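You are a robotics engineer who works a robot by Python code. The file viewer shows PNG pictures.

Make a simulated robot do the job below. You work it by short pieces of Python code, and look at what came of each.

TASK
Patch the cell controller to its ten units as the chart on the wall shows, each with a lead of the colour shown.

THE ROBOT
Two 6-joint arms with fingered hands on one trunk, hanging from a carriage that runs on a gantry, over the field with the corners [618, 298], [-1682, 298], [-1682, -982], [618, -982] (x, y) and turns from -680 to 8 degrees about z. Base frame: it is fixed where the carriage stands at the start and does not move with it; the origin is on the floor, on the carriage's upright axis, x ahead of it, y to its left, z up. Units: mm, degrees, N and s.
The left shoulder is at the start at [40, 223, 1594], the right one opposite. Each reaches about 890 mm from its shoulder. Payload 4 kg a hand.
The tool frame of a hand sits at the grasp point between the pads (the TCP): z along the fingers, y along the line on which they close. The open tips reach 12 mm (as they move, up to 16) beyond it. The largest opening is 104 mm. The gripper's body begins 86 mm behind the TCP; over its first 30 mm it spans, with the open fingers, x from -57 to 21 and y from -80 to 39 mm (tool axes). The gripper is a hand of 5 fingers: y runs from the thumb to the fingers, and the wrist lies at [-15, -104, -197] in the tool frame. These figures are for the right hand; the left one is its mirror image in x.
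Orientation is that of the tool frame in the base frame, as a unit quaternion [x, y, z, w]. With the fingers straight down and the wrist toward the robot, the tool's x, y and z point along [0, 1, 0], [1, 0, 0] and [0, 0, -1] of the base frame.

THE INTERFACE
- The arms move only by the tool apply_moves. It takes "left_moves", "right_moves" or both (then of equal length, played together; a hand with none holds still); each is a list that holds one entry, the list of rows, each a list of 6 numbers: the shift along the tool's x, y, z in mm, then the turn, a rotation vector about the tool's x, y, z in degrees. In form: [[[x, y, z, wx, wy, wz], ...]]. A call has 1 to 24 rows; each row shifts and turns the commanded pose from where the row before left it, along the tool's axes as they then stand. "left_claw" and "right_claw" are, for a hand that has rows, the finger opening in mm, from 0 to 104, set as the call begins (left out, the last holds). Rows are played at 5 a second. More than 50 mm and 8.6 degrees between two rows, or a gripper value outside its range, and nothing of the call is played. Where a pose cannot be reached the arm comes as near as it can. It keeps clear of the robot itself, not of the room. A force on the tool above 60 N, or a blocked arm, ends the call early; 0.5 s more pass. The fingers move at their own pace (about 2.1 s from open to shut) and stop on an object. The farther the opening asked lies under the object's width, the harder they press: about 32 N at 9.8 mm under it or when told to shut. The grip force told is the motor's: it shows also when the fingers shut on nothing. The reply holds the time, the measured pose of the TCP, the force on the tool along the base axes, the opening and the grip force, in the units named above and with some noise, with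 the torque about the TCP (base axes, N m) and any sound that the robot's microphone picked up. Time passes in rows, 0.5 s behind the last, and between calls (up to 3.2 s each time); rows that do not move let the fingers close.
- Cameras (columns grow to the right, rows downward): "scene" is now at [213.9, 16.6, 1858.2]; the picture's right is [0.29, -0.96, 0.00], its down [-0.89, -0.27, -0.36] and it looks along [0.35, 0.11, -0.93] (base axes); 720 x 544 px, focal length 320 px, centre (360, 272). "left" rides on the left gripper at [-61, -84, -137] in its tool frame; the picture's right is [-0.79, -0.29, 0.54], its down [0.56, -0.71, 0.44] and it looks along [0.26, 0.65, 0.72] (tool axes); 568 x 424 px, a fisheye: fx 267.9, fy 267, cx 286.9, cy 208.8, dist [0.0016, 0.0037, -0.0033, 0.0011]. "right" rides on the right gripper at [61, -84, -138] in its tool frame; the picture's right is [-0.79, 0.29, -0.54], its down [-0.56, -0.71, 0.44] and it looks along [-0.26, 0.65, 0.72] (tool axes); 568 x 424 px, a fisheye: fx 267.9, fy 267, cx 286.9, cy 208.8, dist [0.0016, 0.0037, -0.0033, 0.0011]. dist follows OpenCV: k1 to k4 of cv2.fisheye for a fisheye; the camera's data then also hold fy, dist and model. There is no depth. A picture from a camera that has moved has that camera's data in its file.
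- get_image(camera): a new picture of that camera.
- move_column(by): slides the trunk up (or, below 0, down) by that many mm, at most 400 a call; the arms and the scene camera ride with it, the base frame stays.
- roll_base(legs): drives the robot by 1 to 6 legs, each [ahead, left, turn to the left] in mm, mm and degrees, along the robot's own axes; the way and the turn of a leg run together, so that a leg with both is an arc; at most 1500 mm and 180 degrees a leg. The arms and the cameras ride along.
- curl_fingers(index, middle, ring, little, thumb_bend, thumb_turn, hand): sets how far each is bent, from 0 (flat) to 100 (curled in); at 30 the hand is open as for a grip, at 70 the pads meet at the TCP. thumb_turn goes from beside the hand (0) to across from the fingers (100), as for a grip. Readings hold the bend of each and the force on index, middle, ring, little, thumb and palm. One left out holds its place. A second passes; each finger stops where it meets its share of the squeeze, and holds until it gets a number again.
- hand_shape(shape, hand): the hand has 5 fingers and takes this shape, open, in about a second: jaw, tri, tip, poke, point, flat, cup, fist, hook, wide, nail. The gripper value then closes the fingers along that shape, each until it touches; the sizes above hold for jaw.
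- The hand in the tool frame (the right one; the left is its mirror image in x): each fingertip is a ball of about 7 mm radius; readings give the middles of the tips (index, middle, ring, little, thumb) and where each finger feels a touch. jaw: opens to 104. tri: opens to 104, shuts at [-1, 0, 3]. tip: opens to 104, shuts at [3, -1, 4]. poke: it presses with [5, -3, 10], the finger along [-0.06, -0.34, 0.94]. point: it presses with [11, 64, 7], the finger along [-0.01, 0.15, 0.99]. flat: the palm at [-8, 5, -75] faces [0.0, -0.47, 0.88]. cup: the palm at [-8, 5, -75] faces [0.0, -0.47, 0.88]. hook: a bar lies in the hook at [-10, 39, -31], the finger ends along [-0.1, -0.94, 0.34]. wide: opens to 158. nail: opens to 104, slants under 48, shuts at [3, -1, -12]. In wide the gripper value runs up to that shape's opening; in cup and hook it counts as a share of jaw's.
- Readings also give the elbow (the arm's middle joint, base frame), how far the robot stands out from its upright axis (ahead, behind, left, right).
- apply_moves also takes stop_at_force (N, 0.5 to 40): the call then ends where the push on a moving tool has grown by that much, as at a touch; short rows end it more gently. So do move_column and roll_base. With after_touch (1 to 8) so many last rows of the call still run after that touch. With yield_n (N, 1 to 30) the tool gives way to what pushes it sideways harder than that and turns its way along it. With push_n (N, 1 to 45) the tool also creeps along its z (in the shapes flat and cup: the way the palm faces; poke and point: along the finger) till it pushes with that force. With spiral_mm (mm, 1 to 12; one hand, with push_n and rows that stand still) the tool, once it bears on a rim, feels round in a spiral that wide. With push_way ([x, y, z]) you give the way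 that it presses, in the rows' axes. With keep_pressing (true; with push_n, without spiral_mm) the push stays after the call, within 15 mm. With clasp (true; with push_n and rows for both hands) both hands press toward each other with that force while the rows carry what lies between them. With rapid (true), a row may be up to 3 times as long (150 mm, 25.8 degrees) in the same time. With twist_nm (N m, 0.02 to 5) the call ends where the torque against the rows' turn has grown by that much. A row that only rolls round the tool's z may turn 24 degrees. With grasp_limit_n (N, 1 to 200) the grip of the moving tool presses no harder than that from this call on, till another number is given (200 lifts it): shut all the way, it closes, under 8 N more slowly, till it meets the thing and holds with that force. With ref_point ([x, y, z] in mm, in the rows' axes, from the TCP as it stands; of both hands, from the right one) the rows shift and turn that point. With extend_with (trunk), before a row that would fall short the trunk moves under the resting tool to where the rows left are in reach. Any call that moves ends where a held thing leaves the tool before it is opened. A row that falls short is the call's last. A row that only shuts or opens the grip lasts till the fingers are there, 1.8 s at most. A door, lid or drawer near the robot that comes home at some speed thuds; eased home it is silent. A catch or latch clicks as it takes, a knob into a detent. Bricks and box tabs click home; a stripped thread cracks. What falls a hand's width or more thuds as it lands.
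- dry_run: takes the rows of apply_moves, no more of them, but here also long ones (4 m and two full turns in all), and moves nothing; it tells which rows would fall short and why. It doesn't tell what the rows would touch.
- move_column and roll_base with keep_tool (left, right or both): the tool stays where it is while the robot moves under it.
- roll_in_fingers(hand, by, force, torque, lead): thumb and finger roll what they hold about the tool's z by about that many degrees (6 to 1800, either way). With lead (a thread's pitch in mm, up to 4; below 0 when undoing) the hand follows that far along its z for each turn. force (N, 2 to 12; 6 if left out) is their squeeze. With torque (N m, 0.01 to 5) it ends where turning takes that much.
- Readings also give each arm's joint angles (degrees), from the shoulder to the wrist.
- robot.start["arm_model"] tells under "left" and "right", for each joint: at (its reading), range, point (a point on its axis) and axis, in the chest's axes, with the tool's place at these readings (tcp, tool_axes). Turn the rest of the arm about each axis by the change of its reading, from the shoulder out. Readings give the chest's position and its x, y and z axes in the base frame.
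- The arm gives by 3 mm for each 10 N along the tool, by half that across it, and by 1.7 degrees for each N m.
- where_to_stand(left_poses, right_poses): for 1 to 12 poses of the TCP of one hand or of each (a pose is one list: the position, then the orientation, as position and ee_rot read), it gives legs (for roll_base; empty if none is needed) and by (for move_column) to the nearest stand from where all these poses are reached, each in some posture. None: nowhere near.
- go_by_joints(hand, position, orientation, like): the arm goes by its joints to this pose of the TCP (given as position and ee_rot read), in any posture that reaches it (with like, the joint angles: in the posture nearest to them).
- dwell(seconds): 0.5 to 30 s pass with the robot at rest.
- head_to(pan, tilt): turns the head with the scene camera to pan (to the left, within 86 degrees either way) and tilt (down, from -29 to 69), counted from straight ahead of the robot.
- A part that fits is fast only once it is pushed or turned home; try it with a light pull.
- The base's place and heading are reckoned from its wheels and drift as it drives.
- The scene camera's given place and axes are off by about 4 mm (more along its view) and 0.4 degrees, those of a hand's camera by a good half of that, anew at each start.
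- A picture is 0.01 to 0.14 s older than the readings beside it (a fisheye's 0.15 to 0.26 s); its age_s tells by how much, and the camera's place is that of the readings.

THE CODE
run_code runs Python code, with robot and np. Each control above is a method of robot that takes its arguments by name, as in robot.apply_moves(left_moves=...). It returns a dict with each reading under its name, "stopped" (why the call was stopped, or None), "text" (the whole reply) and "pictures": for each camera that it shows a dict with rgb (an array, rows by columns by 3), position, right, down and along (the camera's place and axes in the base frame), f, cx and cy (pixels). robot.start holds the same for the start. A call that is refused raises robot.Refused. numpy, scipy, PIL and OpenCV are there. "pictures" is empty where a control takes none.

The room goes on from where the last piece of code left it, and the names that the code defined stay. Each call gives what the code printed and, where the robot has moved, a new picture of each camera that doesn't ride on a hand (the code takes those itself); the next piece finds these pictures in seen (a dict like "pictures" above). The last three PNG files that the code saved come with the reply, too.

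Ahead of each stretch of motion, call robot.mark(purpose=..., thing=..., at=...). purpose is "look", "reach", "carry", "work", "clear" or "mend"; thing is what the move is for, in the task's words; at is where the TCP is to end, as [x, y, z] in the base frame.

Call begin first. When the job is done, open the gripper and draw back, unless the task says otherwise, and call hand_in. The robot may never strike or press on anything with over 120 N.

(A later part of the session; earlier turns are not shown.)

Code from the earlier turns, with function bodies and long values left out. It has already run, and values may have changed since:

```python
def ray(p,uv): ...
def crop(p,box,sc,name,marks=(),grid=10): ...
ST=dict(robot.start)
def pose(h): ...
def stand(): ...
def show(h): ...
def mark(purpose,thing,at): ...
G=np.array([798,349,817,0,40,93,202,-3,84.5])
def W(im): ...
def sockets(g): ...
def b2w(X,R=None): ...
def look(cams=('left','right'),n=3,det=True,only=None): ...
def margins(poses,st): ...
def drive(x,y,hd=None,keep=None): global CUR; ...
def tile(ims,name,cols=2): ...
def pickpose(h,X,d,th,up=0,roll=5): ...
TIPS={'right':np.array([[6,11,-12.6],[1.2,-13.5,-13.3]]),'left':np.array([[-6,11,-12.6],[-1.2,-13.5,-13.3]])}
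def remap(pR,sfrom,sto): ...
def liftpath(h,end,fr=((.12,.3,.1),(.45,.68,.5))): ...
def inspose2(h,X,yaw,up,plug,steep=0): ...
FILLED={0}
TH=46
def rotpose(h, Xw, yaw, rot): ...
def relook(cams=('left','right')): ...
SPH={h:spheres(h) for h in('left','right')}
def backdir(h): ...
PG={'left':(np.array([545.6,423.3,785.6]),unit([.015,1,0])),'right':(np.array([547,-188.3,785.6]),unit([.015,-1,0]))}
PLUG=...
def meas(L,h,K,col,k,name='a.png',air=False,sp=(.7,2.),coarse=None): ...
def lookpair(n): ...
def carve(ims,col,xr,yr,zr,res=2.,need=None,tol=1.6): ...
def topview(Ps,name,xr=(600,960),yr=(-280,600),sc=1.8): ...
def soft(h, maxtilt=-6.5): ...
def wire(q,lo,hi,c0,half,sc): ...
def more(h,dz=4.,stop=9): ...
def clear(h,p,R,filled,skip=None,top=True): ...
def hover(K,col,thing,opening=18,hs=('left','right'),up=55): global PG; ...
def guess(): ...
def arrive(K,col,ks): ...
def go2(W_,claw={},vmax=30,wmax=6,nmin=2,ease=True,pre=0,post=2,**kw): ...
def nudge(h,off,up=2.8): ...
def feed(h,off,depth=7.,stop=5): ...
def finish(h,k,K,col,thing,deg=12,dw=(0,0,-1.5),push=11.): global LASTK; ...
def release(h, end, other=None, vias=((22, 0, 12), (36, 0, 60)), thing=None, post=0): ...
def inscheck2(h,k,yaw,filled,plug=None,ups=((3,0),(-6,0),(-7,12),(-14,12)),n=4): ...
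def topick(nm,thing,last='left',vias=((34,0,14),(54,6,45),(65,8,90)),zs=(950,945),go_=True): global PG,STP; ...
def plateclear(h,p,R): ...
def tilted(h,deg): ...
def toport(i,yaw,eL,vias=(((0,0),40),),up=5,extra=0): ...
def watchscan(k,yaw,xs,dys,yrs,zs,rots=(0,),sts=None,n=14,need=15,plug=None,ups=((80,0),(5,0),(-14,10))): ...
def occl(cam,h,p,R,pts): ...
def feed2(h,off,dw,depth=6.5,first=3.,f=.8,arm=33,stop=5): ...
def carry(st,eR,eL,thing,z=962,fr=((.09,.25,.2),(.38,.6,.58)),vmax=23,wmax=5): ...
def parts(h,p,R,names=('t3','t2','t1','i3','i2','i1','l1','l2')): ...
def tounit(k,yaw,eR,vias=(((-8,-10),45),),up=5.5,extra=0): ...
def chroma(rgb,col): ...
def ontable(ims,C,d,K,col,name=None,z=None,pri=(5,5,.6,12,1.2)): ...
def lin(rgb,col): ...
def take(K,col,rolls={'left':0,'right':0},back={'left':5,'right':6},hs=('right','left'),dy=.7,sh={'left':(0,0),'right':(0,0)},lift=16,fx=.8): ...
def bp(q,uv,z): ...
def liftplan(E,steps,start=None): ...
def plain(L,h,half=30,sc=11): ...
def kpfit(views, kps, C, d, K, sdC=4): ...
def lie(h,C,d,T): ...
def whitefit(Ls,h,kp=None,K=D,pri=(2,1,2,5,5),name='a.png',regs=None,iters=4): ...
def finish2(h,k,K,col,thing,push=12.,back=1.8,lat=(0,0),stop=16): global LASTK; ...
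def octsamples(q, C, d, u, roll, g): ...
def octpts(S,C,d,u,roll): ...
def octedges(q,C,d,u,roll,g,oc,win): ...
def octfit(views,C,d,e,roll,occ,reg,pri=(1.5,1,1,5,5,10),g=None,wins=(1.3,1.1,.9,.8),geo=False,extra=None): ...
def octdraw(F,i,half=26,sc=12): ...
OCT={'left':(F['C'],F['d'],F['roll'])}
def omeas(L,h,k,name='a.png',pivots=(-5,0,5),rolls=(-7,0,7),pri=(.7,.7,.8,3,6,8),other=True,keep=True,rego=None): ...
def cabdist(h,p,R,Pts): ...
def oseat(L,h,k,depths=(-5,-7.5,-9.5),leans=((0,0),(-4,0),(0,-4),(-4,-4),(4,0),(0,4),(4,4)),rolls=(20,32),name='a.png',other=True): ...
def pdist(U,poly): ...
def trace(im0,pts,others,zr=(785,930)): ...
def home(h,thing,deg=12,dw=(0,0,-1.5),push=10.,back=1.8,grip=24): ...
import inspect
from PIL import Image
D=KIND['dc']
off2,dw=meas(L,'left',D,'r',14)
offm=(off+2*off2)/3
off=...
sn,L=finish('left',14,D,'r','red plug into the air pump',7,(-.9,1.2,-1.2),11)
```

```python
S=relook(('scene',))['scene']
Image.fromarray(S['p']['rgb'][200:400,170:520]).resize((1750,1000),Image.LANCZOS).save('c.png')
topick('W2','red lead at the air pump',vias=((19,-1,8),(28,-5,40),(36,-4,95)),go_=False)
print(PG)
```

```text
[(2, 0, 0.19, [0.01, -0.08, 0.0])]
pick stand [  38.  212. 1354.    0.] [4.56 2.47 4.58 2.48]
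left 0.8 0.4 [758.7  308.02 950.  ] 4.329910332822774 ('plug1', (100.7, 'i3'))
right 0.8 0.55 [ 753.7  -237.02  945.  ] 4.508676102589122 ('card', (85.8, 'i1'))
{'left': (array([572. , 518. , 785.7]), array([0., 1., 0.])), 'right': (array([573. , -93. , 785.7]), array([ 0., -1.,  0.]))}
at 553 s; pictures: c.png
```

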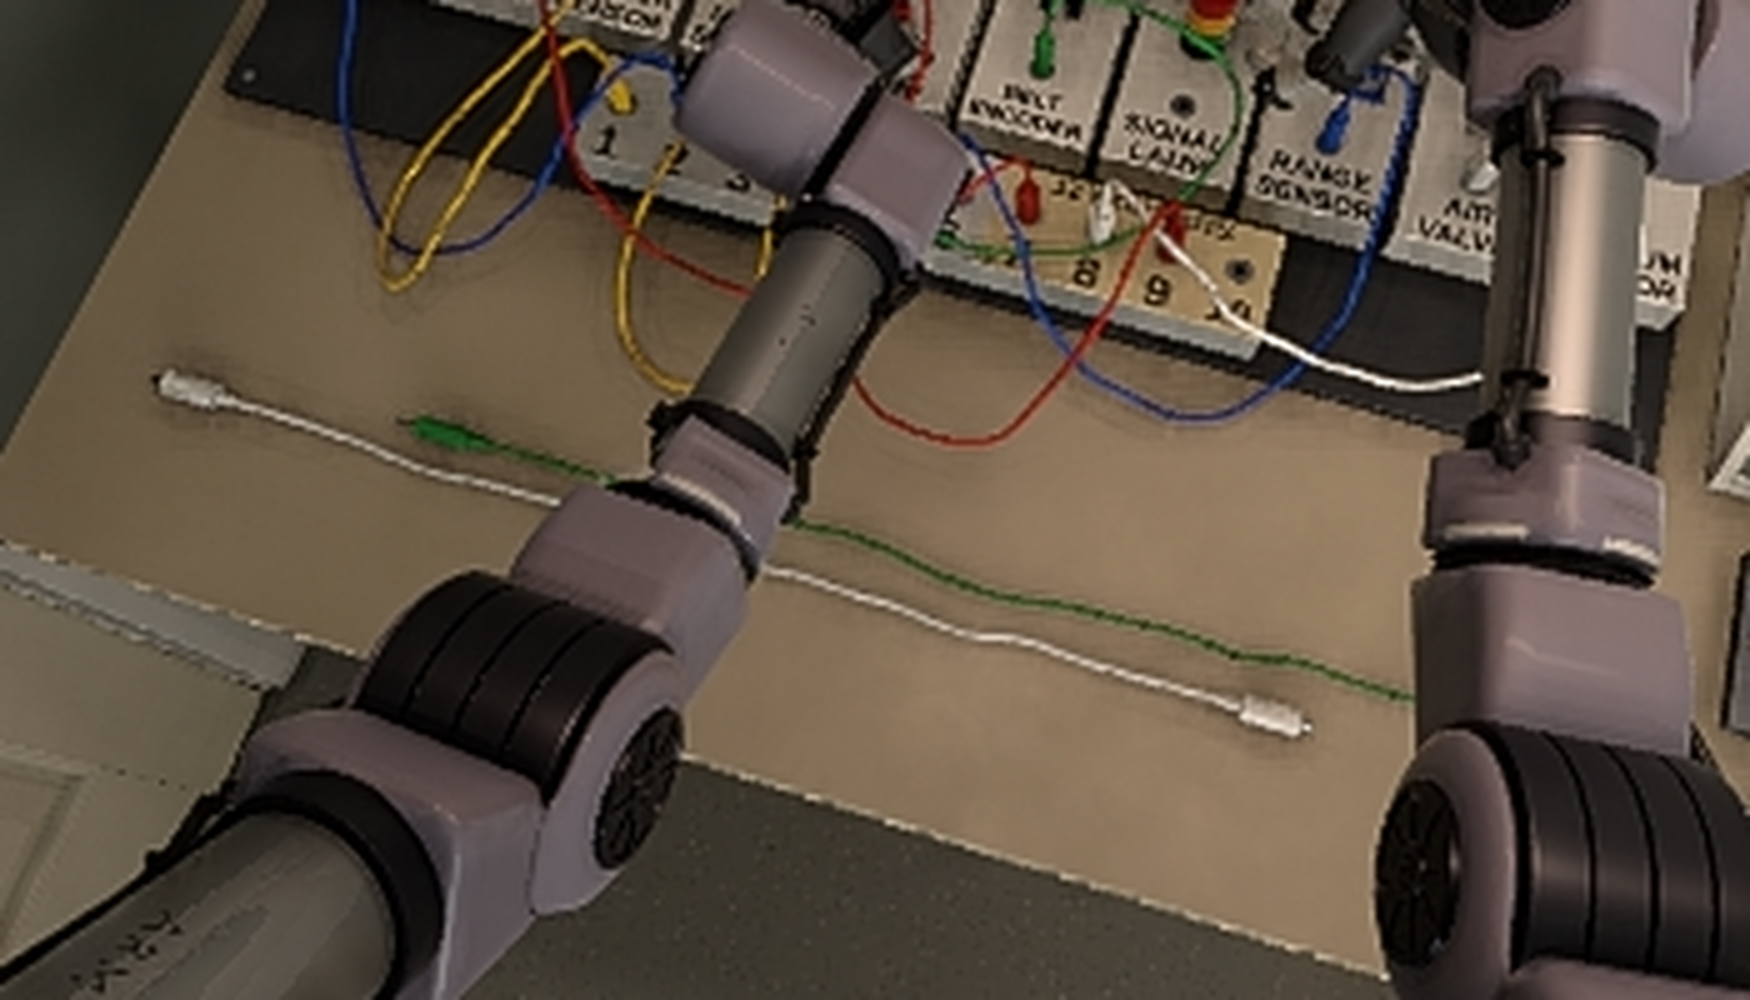

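```python
r=topick('W2','red lead at the air pump',vias=((19,-1,8),(28,-5,40),(36,-4,95)))
print(r['stopped'])
if not r['stopped']:
    L=hover(D,'w','white lead for port 10',opening=20)
```

```text
pick stand [  38.  212. 1354.    0.] [4.56 2.47 4.58 2.48]
left 0.8 0.4 [758.7  308.02 950.  ] 4.329910332822774 ('plug1', (100.7, 'i3'))
right 0.8 0.55 [ 753.7  -237.02  945.  ] 4.508676102589122 ('card', (85.8, 'i1'))
 clear left ('plug2', (7.1, 'l3'), 2)
 clear right ('orn16', (55.0, 'i2'), 1)
 chk left rows 13 err 0.0 margin 4.0 dq 7 minq6 37 [ 14.46  -6.67  95.81 -28.79 -72.13  39.92]
 chk right rows 13 err 0.0 margin 4.5 dq 6 minq6 65 [ 17.53  -7.17  96.96 -13.55 -78.49  -0.83]
t 557.1 stopped None left joints allow a turn about the tool's z of: [150.0, -90.0] | right joints allow a turn about the tool's z of: [10.0, -100.0]
None
t 558.8 stopped None 
stand [  31.8   218.7  1354.8    -0.05]
[(3, 0, 0.14, [0.0, -0.0, -0.0])]
 chk left rows 11 err 0.0 margin 1.0 dq 7 minq6 48 [  9.11  -8.97  65.3  -75.91 -47.99  33.92]
 chk right rows 11 err 0.0 margin 1.8 dq 9 minq6 48 [  9.2   -7.77  65.47 -74.46 -47.62  33.43]
t 561.5 stopped None left joints allow a turn about the tool's z of: [130.0, -60.0] | right joints allow a turn about the tool's z of: [60.0, -130.0]
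[(0, 0, 0.0, [0.0, 0.0, 0.0]), (0, 0, 0.0, [0.0, 0.0, 0.0]), (3, 0, 0.35, [-0.0, 0.0, 0.0])]
plug [571.6  518.93 786.31] [-0.01  1.   -0.02] rms 0.57 [41]
plug [571.64 -91.08 786.73] [ 0.02 -1.   -0.03] rms 0.62 [38]
at 562 s; pictures: scene, a.png, b.png
```

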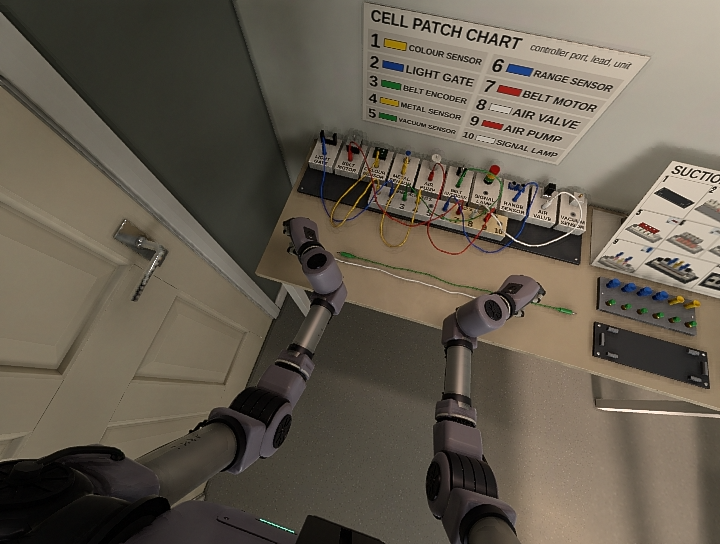

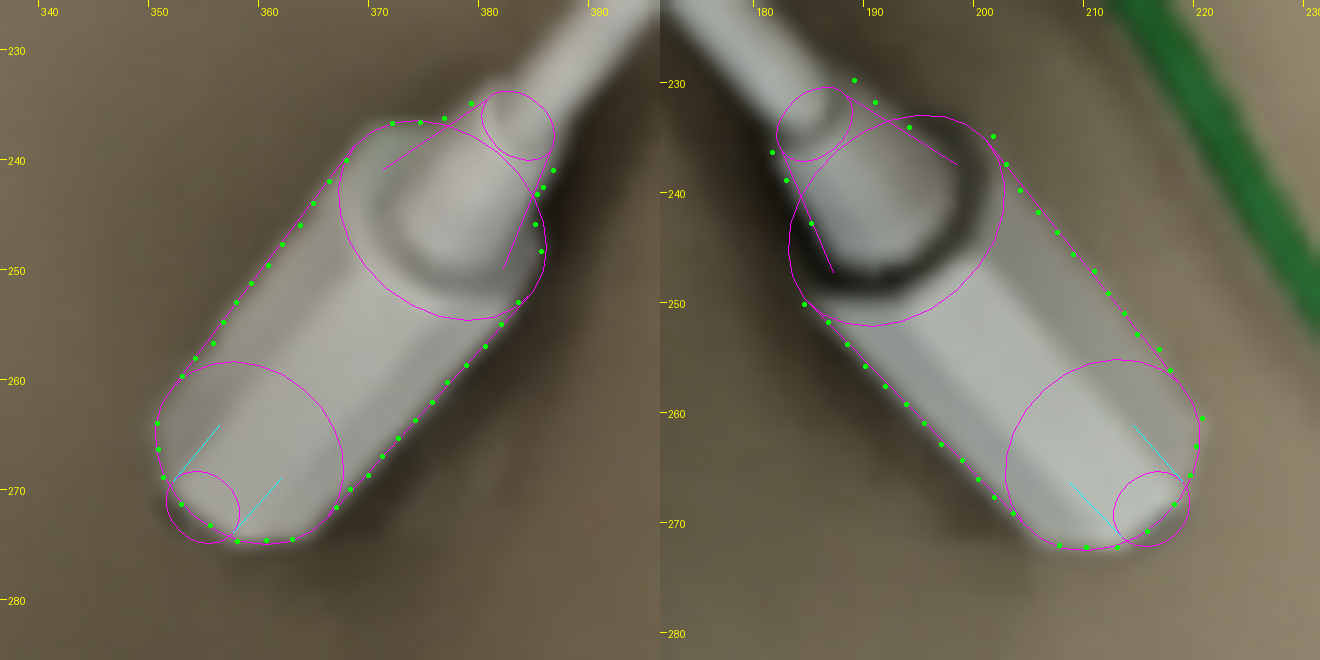

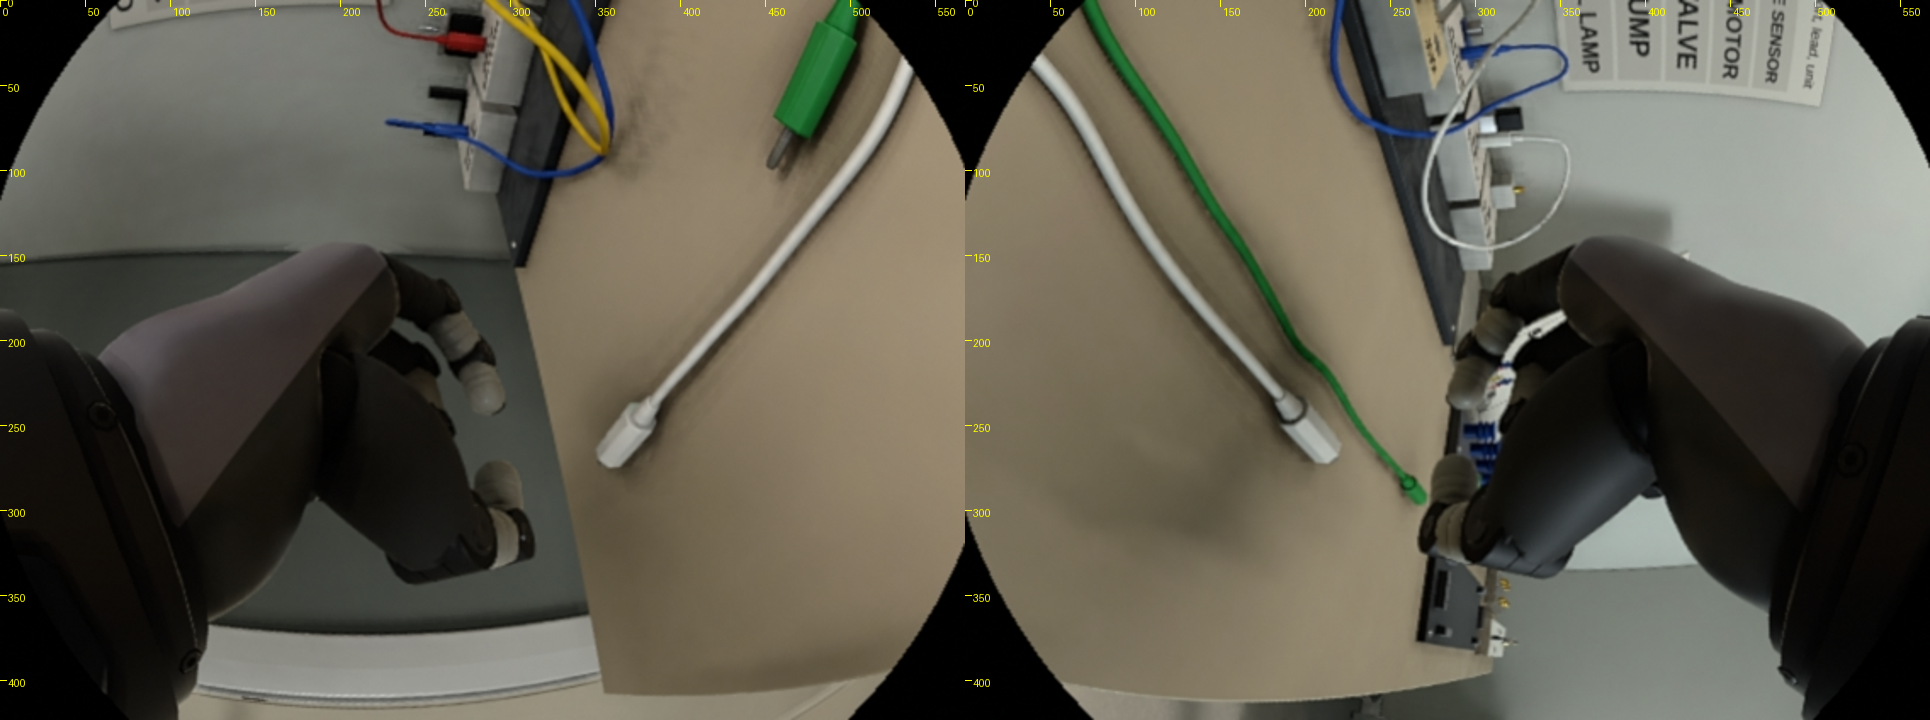

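```python
q=W(L['right']);rgb=L['right']['p']['rgb'].astype(int)
m=(rgb[...,1]>rgb[...,0]+25)&(rgb[...,1]>rgb[...,2]+15);m[:,270:]=False
pts=[]
for v in range(20,285,12):
    us=np.where(m[v])[0]
    if len(us):
        r=ray(q,np.array([us.mean(),v],float));P=q['position']+r*(782-q['position'][2])/r[2];pts.append(P)
pts=np.array(pts);print(np.round(pts[:,:2]).tolist())
h='right';p,R=pickpose(h,(PG[h][0][0],PG[h][0][1]+6,789.3),PG[h][1],TH,0,0);P,Rr,N=SPH[h];pw,Rw=b2w(p,R);Pw=P@Rw.T+pw
for a,b,n in zip(Pw,Rr,N):
    if a[2]-b<790: print(n,np.round(a,1),b,'low %.1f'%(a[2]-b),'dist to green %.1f'%(np.min(np.linalg.norm(pts[:,:2]-a[:2],axis=1))))
print(np.array(ST['right_fingertips']))
```

```text
[[592.0, 57.0], [593.0, 50.0], [594.0, 43.0], [596.0, 36.0], [597.0, 28.0], [598.0, 21.0], [598.0, 14.0], [599.0, 6.0], [599.0, -2.0], [599.0, -10.0], [600.0, -19.0], [601.0, -28.0], [601.0, -38.0], [600.0, -48.0], [599.0, -57.0], [598.0, -68.0], [602.0, -85.0], [604.0, -103.0], [603.0, -119.0], [602.0, -136.0], [603.0, -160.0], [606.0, -192.0], [609.0, -233.0]]
i3 [582.3 -84.7 788.2] 7.5 low 780.7 dist to green 19.5
i3 [591.3 -83.5 789.8] 7.5 low 782.3 dist to green 10.6
i3 [600.3 -82.4 791.4] 7.5 low 783.9 dist to green 3.3
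i2 [600.3 -82.4 791.4] 8.5 low 782.9 dist to green 3.3
i2 [604.4 -78.9 794.8] 8.5 low 786.3 dist to green 7.0
i2 [608.5 -75.3 798.3] 8.5 low 789.8 dist to green 12.0
t3 [561.6 -86.  789.6] 9.0 low 780.6 dist to green 40.2
t3 [554.6 -85.6 789.2] 9.0 low 780.2 dist to green 47.2
t3 [547.6 -85.1 788.8] 9.0 low 779.8 dist to green 53.6
t3 [540.5 -84.7 788.4] 9.0 low 779.4 dist to green 60.2
t2 [540.5 -84.7 788.4] 11.0 low 777.4 dist to green 60.2
t2 [538.8 -80.4 792. ] 11.0 low 781.0 dist to green 60.9
t2 [537.  -76.1 795.7] 11.0 low 784.7 dist to green 61.9
t2 [535.2 -71.7 799.3] 11.0 low 788.3 dist to green 63.3
[[  6.7  15.8 -12.1]
 [-10.1  -3.6 -47. ]
 [-25.2  -7.9 -55.3]
 [-42.   -9.7 -62. ]
 [  0.5 -17.5 -13.1]]
at 562 s; pictures: none, as the robot has not moved
```

```python
ok=take(D,'w',rolls={'left':0,'right':0},back={'left':5,'right':6});print(ok)
```

```text
chk right rows 5 err 0.0 margin 3.4 dq 4 minq6 44 [ 11.07  -6.44  52.52 -83.81 -44.03  48.05]
 chk left rows 5 err 0.0 margin 1.9 dq 4 minq6 46 [ 11.87  -7.33  51.27 -84.67 -45.77  49.18]
t 564.1 stopped None left joints allow a turn about the tool's z of: [120.0, -40.0] | right joints allow a turn about the tool's z of: [40.0, -120.0]
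right p [570.9, -96.9, 787.5] F [-0.4, -0.4, 0.2] w 19.0 gf 0.1 ff [0.0, 0.0, 0.1, 0.1, 0.1, 0.0] q [ 10.7  -6.7  53.5 -83.  -44.4  46.8]
[[588.28 -85.39 793.6 ]
 [554.4  -85.69 793.55]]
left p [570.5, 528.0, 784.8] F [-0.2, -0.1, -0.5] w 20.3 gf 0.1 ff [0.0, 0.0, 0.0, 0.0, 0.0, 0.1] q [ 11.6  -7.1  51.9 -83.8 -45.4  48.4]
[[587.08 516.53 790.96]
 [552.78 516.17 791.06]]
right pressed tips z [787.45 787.44] F [-1.2, -1.0, 4.4] ff [2.3, 0.0, 0.0, 0.0, 1.6, 0.1] contact at [572.87 -95.23] None
right shut tips z [787.21 788.29] w 11.4 ff [8.2, 0.0, 0.1, 0.1, 3.7, 0.0] None
left pressed tips z [787.92 788.84] F [-2.2, 0.9, 6.0] ff [3.8, 0.1, 0.1, 0.0, 2.4, 0.0] contact at [573.1  513.17] None
left shut tips z [787.91 790.  ] w 10.0 ff [9.0, 0.0, 0.0, 0.1, 4.1, 0.0] None
t 571.9 stopped None left joints allow a turn about the tool's z of: [120.0, -50.0] | right joints allow a turn about the tool's z of: [50.0, -120.0]
left p [571.0, 524.4, 796.0] F [-0.1, -0.4, -0.1] w 8.7 gf 5.8 ff [4.7, 0.0, 0.1, 0.0, 4.8, 0.0] q [ 10.8  -7.8  54.8 -82.2 -46.   45.3]
right p [568.9, -92.7, 795.4] F [-0.7, 0.3, -0.6] w 8.6 gf 5.4 ff [4.7, 0.1, 0.1, 0.0, 4.7, 0.1] q [ 10.2  -7.3  55.6 -81.9 -45.   44.5]
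right [[5.6, 5.1, -12.5], None, None, None, [0.8, -7.5, -13.5]] [[6.9, 10.2, -12.3], [0.1, -13.3, -13.3]]
left [[-4.4, 5.3, -12.1], None, None, None, [-1.5, -7.0, -13.6]] [[-7.0, 9.4, -11.7], [-0.3, -13.1, -13.8]]
True
at 572 s; pictures: scene, a.png
```

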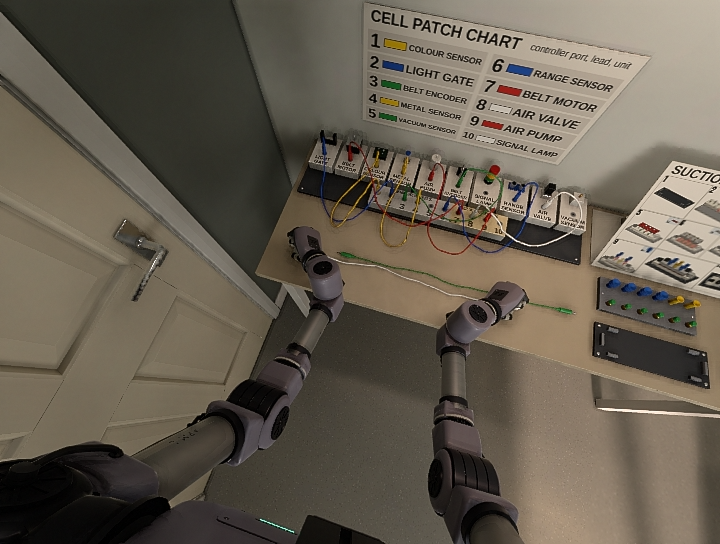

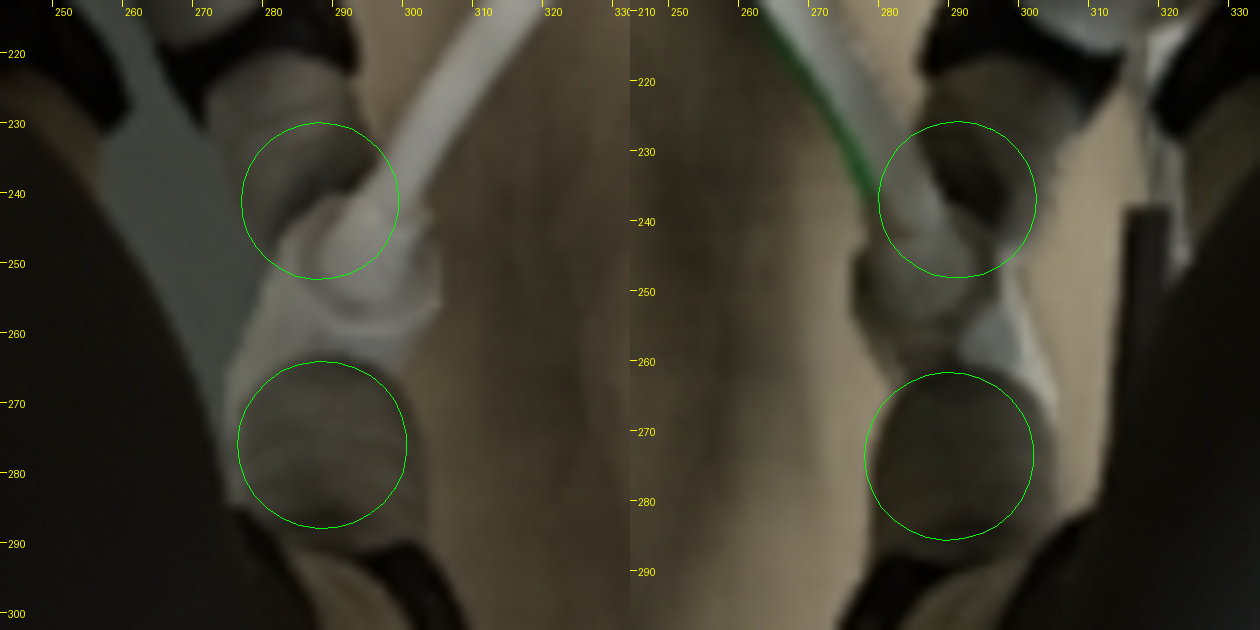

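```python
KK=D;guess();X=sockets(G)
st=(142,X[9][1]+35,stand()[2],0)
eR=inspose2('right',X[9],6,7,PLUG['right']);eL=rotpose('left',(795,X[9][1]+170,938),20,0)
print(margins([('right',*eR),('left',*eL)],st),inscheck2('right',9,6,FILLED,PLUG['right'],((3,0),(-4,0),(-9.5,7))))
def carry2(st,eR,eL,thing,z=962,fr=((.09,.25,.2),(.38,.6,.58)),vmax=23,wmax=5):
    E={'right':eR,'left':eL};Wp={}
    for h in E:
        p,R=remap(E[h],st,stand());p=p.copy();p[2]+=z-(p+R@TIPS[h].mean(0))[2];Wp[h]=liftpath(h,(p,R),fr)
    mark('carry',thing,eR[0])
    r=go2(Wp,vmax=vmax,wmax=wmax,post=2)
    for h in E: show(h)
    return r
r=carry2(st,eR,eL,'white lead to port 10')
LA=look(det=False)
if not r['stopped'] and min(ST['left_gripper_width'],ST['right_gripper_width'])>6:
    drive(st[0],st[1],0);LB=relook(('left','right','scene'))
    tile(plain(LA,'right')+plain(LB,'right'),'a.png');tile(plain(LA,'left')+plain(LB,'left'),'c.png')
    tile([crop(LB[c]['p'],(0,0,568,424),1.7,None,grid=50) for c in('left','right')],'b.png')
```

```text
[7.91 3.49] [('ctrl', (9.0, 't2')), ('units', (17.6, 'l1')), ('plug8', (28.1, 'i3')), ('plug17', (30.4, 'i1'))]
 chk right rows 22 err 0.0 margin 1.1 dq 9 minq6 45 [ 30.94 -11.18  71.83  26.19 -64.    21.3 ]
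 chk left rows 22 err 0.0 margin 1.2 dq 7 minq6 46 [ 22.19  -9.72  83.93   4.93 -58.12  45.45]
t 576.8 stopped None left joints allow a turn about the tool's z of: [110.0, -110.0] | right joints allow a turn about the tool's z of: [90.0, -60.0]
right p [681.1, 187.6, 949.8] F [-1.0, 0.5, -1.1] w 8.8 gf 5.6 ff [4.6, 0.1, 0.0, 0.0, 4.5, 0.0] q [ 30.3 -11.4  72.4  25.9 -64.1  21.1]
left p [687.9, 345.8, 948.9] F [-0.3, -0.1, 0.0] w 9.0 gf 5.5 ff [5.2, 0.0, 0.0, 0.0, 5.1, 0.0] q [ 22.2  -9.8  83.4   4.9 -57.6  45.5]
t 579.2 stopped None 
stand [ 145.8   16.2 1353.6    0.1]
[(1, 7, 0.5, [-0.14, 0.09, 0.28]), (0, 4, 0.5, [0.07, 0.31, 0.16]), (2, 0, 0.21, [0.1, -0.05, -0.04])]
at 579 s; pictures: scene, a.png, c.png, b.png
```

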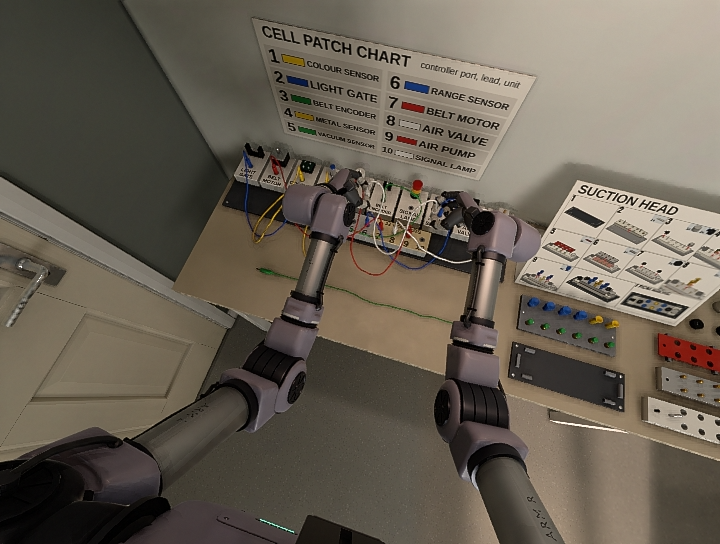

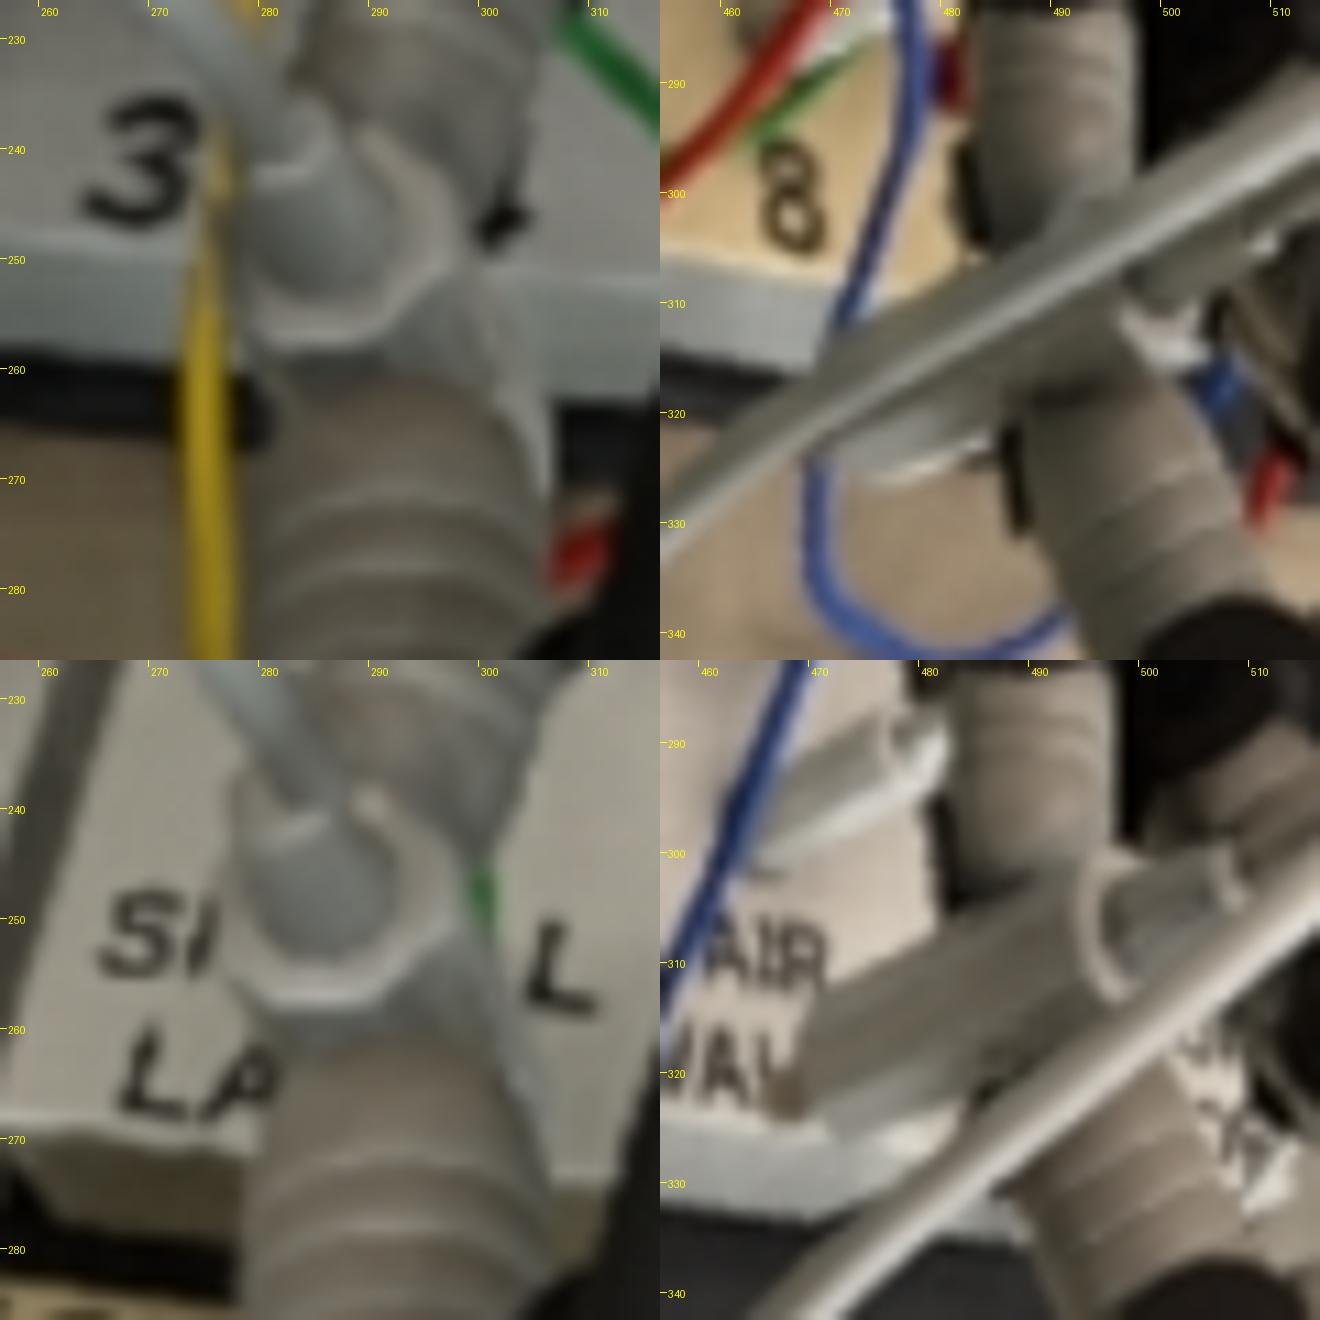

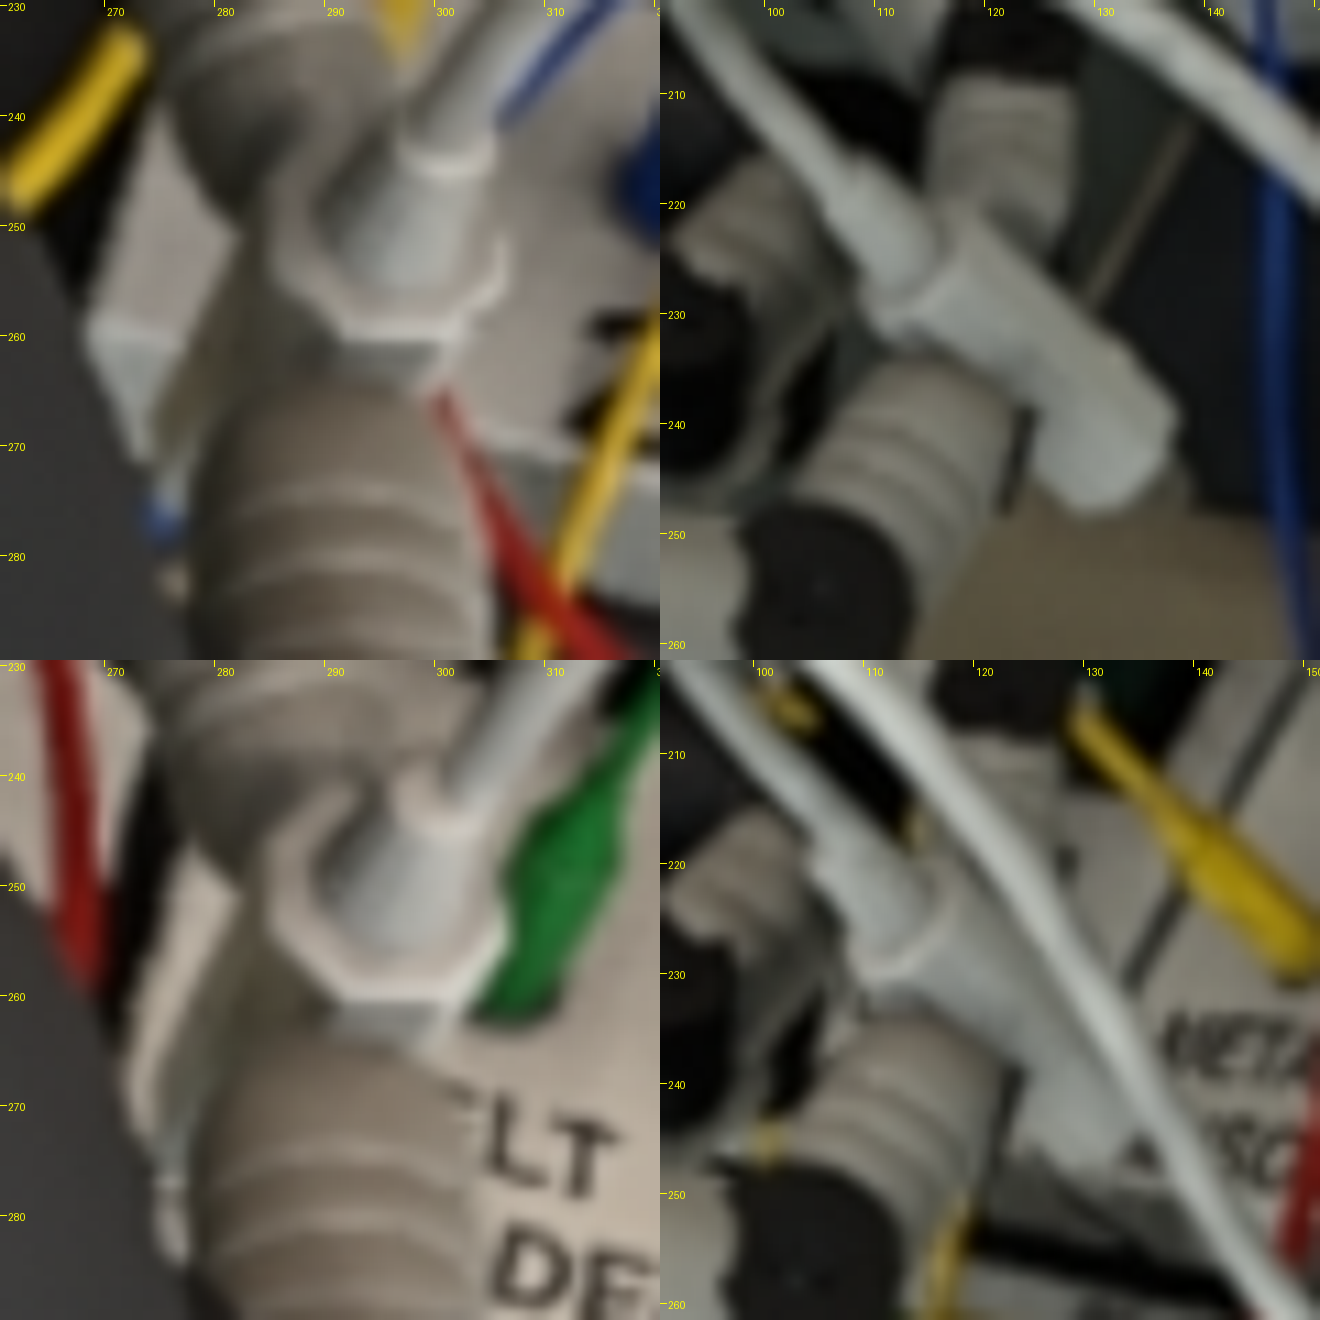

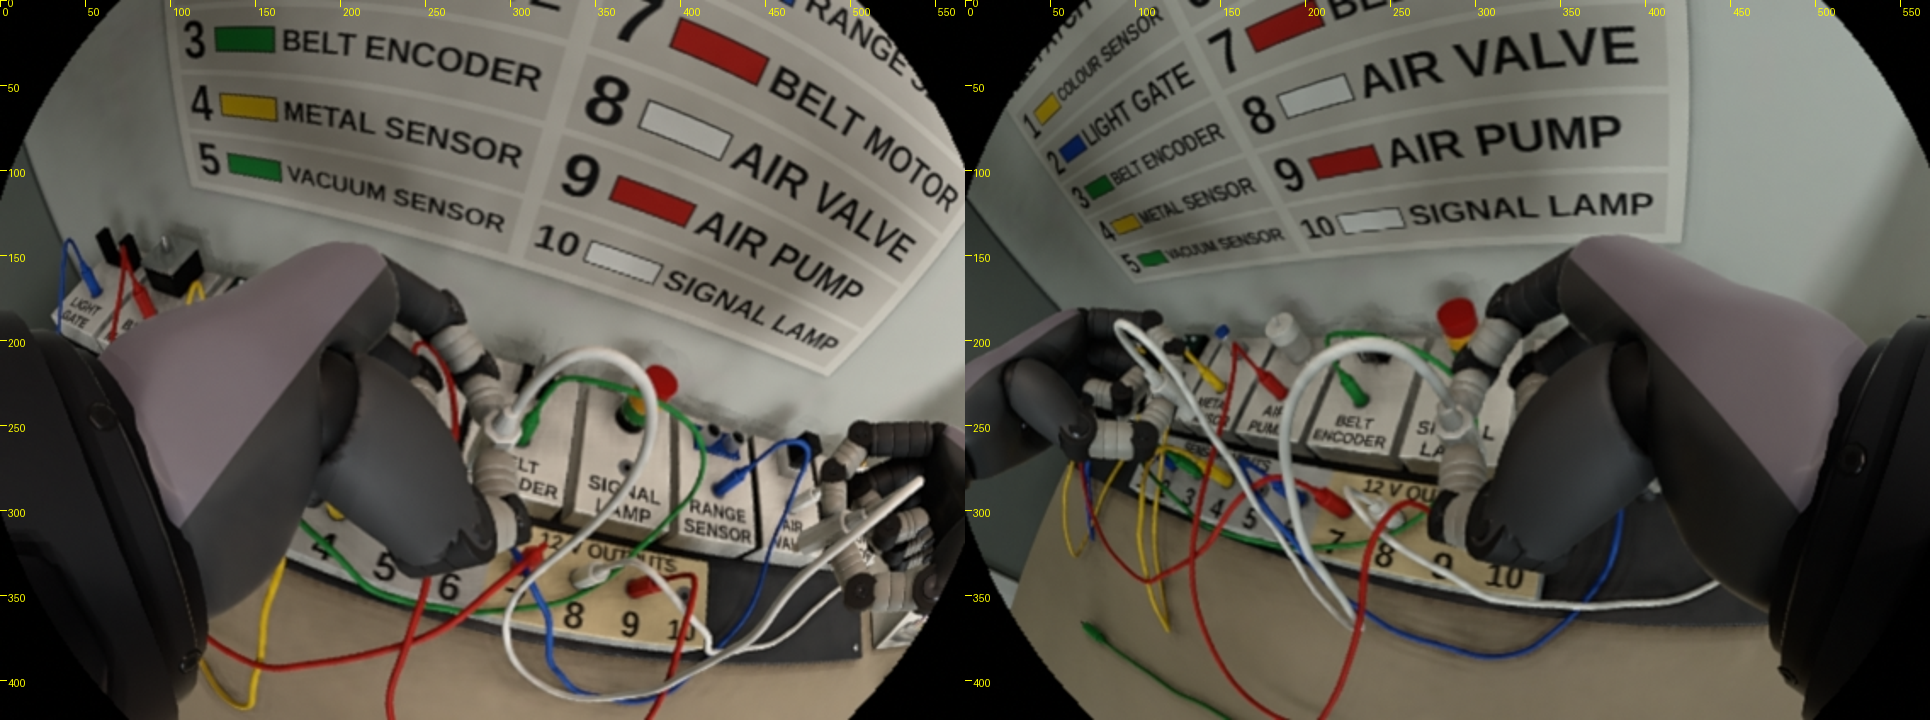

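```python
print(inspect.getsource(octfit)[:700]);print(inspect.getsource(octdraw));print(D,OCT)
try: print(OG)
except Exception as e: print(e)
Lr=D.get('Lr',11)
FR=whitefit([LA,LB],'right',[[(-15,287.5,248),(-15-Lr,284.5,240.5)],[(-15,497.3,306.1),(15,470.6,321.1)]],name='a.png')
FL=whitefit([LA,LB],'left',[[(-15,296,250.5),(-15-Lr,301,241)],[(-15,114.3,225.5),(15,131.8,242)]],name='c.png',regs=[.4,.7])
```

```text
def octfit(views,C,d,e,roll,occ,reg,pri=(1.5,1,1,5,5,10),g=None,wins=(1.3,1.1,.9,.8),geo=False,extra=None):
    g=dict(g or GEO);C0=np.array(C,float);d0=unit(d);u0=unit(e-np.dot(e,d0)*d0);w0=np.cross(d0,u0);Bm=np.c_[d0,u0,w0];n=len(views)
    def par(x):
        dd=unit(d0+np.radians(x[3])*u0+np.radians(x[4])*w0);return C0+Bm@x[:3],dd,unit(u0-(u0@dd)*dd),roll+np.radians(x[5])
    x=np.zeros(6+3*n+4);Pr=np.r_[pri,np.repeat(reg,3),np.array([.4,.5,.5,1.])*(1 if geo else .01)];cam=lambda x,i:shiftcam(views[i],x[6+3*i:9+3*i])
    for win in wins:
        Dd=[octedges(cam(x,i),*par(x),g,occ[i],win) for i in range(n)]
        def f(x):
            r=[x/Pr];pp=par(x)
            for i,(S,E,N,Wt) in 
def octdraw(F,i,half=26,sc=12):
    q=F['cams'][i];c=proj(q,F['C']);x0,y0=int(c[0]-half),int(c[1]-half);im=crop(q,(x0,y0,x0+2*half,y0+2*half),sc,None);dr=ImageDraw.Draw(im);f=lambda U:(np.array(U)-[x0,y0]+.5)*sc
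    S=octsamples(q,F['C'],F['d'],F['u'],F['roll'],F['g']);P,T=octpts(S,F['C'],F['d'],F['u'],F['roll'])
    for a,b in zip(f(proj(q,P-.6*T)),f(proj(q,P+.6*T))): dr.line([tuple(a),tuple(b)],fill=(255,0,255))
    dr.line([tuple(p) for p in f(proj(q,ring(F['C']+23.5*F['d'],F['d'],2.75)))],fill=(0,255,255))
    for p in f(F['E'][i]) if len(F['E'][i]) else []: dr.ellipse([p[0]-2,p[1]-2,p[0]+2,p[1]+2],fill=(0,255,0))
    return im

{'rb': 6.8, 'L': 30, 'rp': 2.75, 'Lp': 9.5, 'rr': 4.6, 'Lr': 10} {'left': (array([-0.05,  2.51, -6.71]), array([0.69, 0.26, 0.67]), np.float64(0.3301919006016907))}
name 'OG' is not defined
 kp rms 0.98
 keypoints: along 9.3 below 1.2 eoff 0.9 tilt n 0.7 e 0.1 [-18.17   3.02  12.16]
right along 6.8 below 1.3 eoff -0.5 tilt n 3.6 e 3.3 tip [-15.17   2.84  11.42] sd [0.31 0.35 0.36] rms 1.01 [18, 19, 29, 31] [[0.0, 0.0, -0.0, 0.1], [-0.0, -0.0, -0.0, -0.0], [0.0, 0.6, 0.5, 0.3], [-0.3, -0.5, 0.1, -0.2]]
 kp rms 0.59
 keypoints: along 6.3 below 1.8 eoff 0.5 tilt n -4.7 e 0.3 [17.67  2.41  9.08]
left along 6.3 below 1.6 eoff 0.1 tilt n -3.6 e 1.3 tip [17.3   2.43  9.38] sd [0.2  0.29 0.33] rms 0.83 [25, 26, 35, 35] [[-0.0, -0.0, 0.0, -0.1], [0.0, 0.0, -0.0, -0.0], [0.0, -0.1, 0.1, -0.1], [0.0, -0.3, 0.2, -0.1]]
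at 579 s; pictures: a.png, c.png
```

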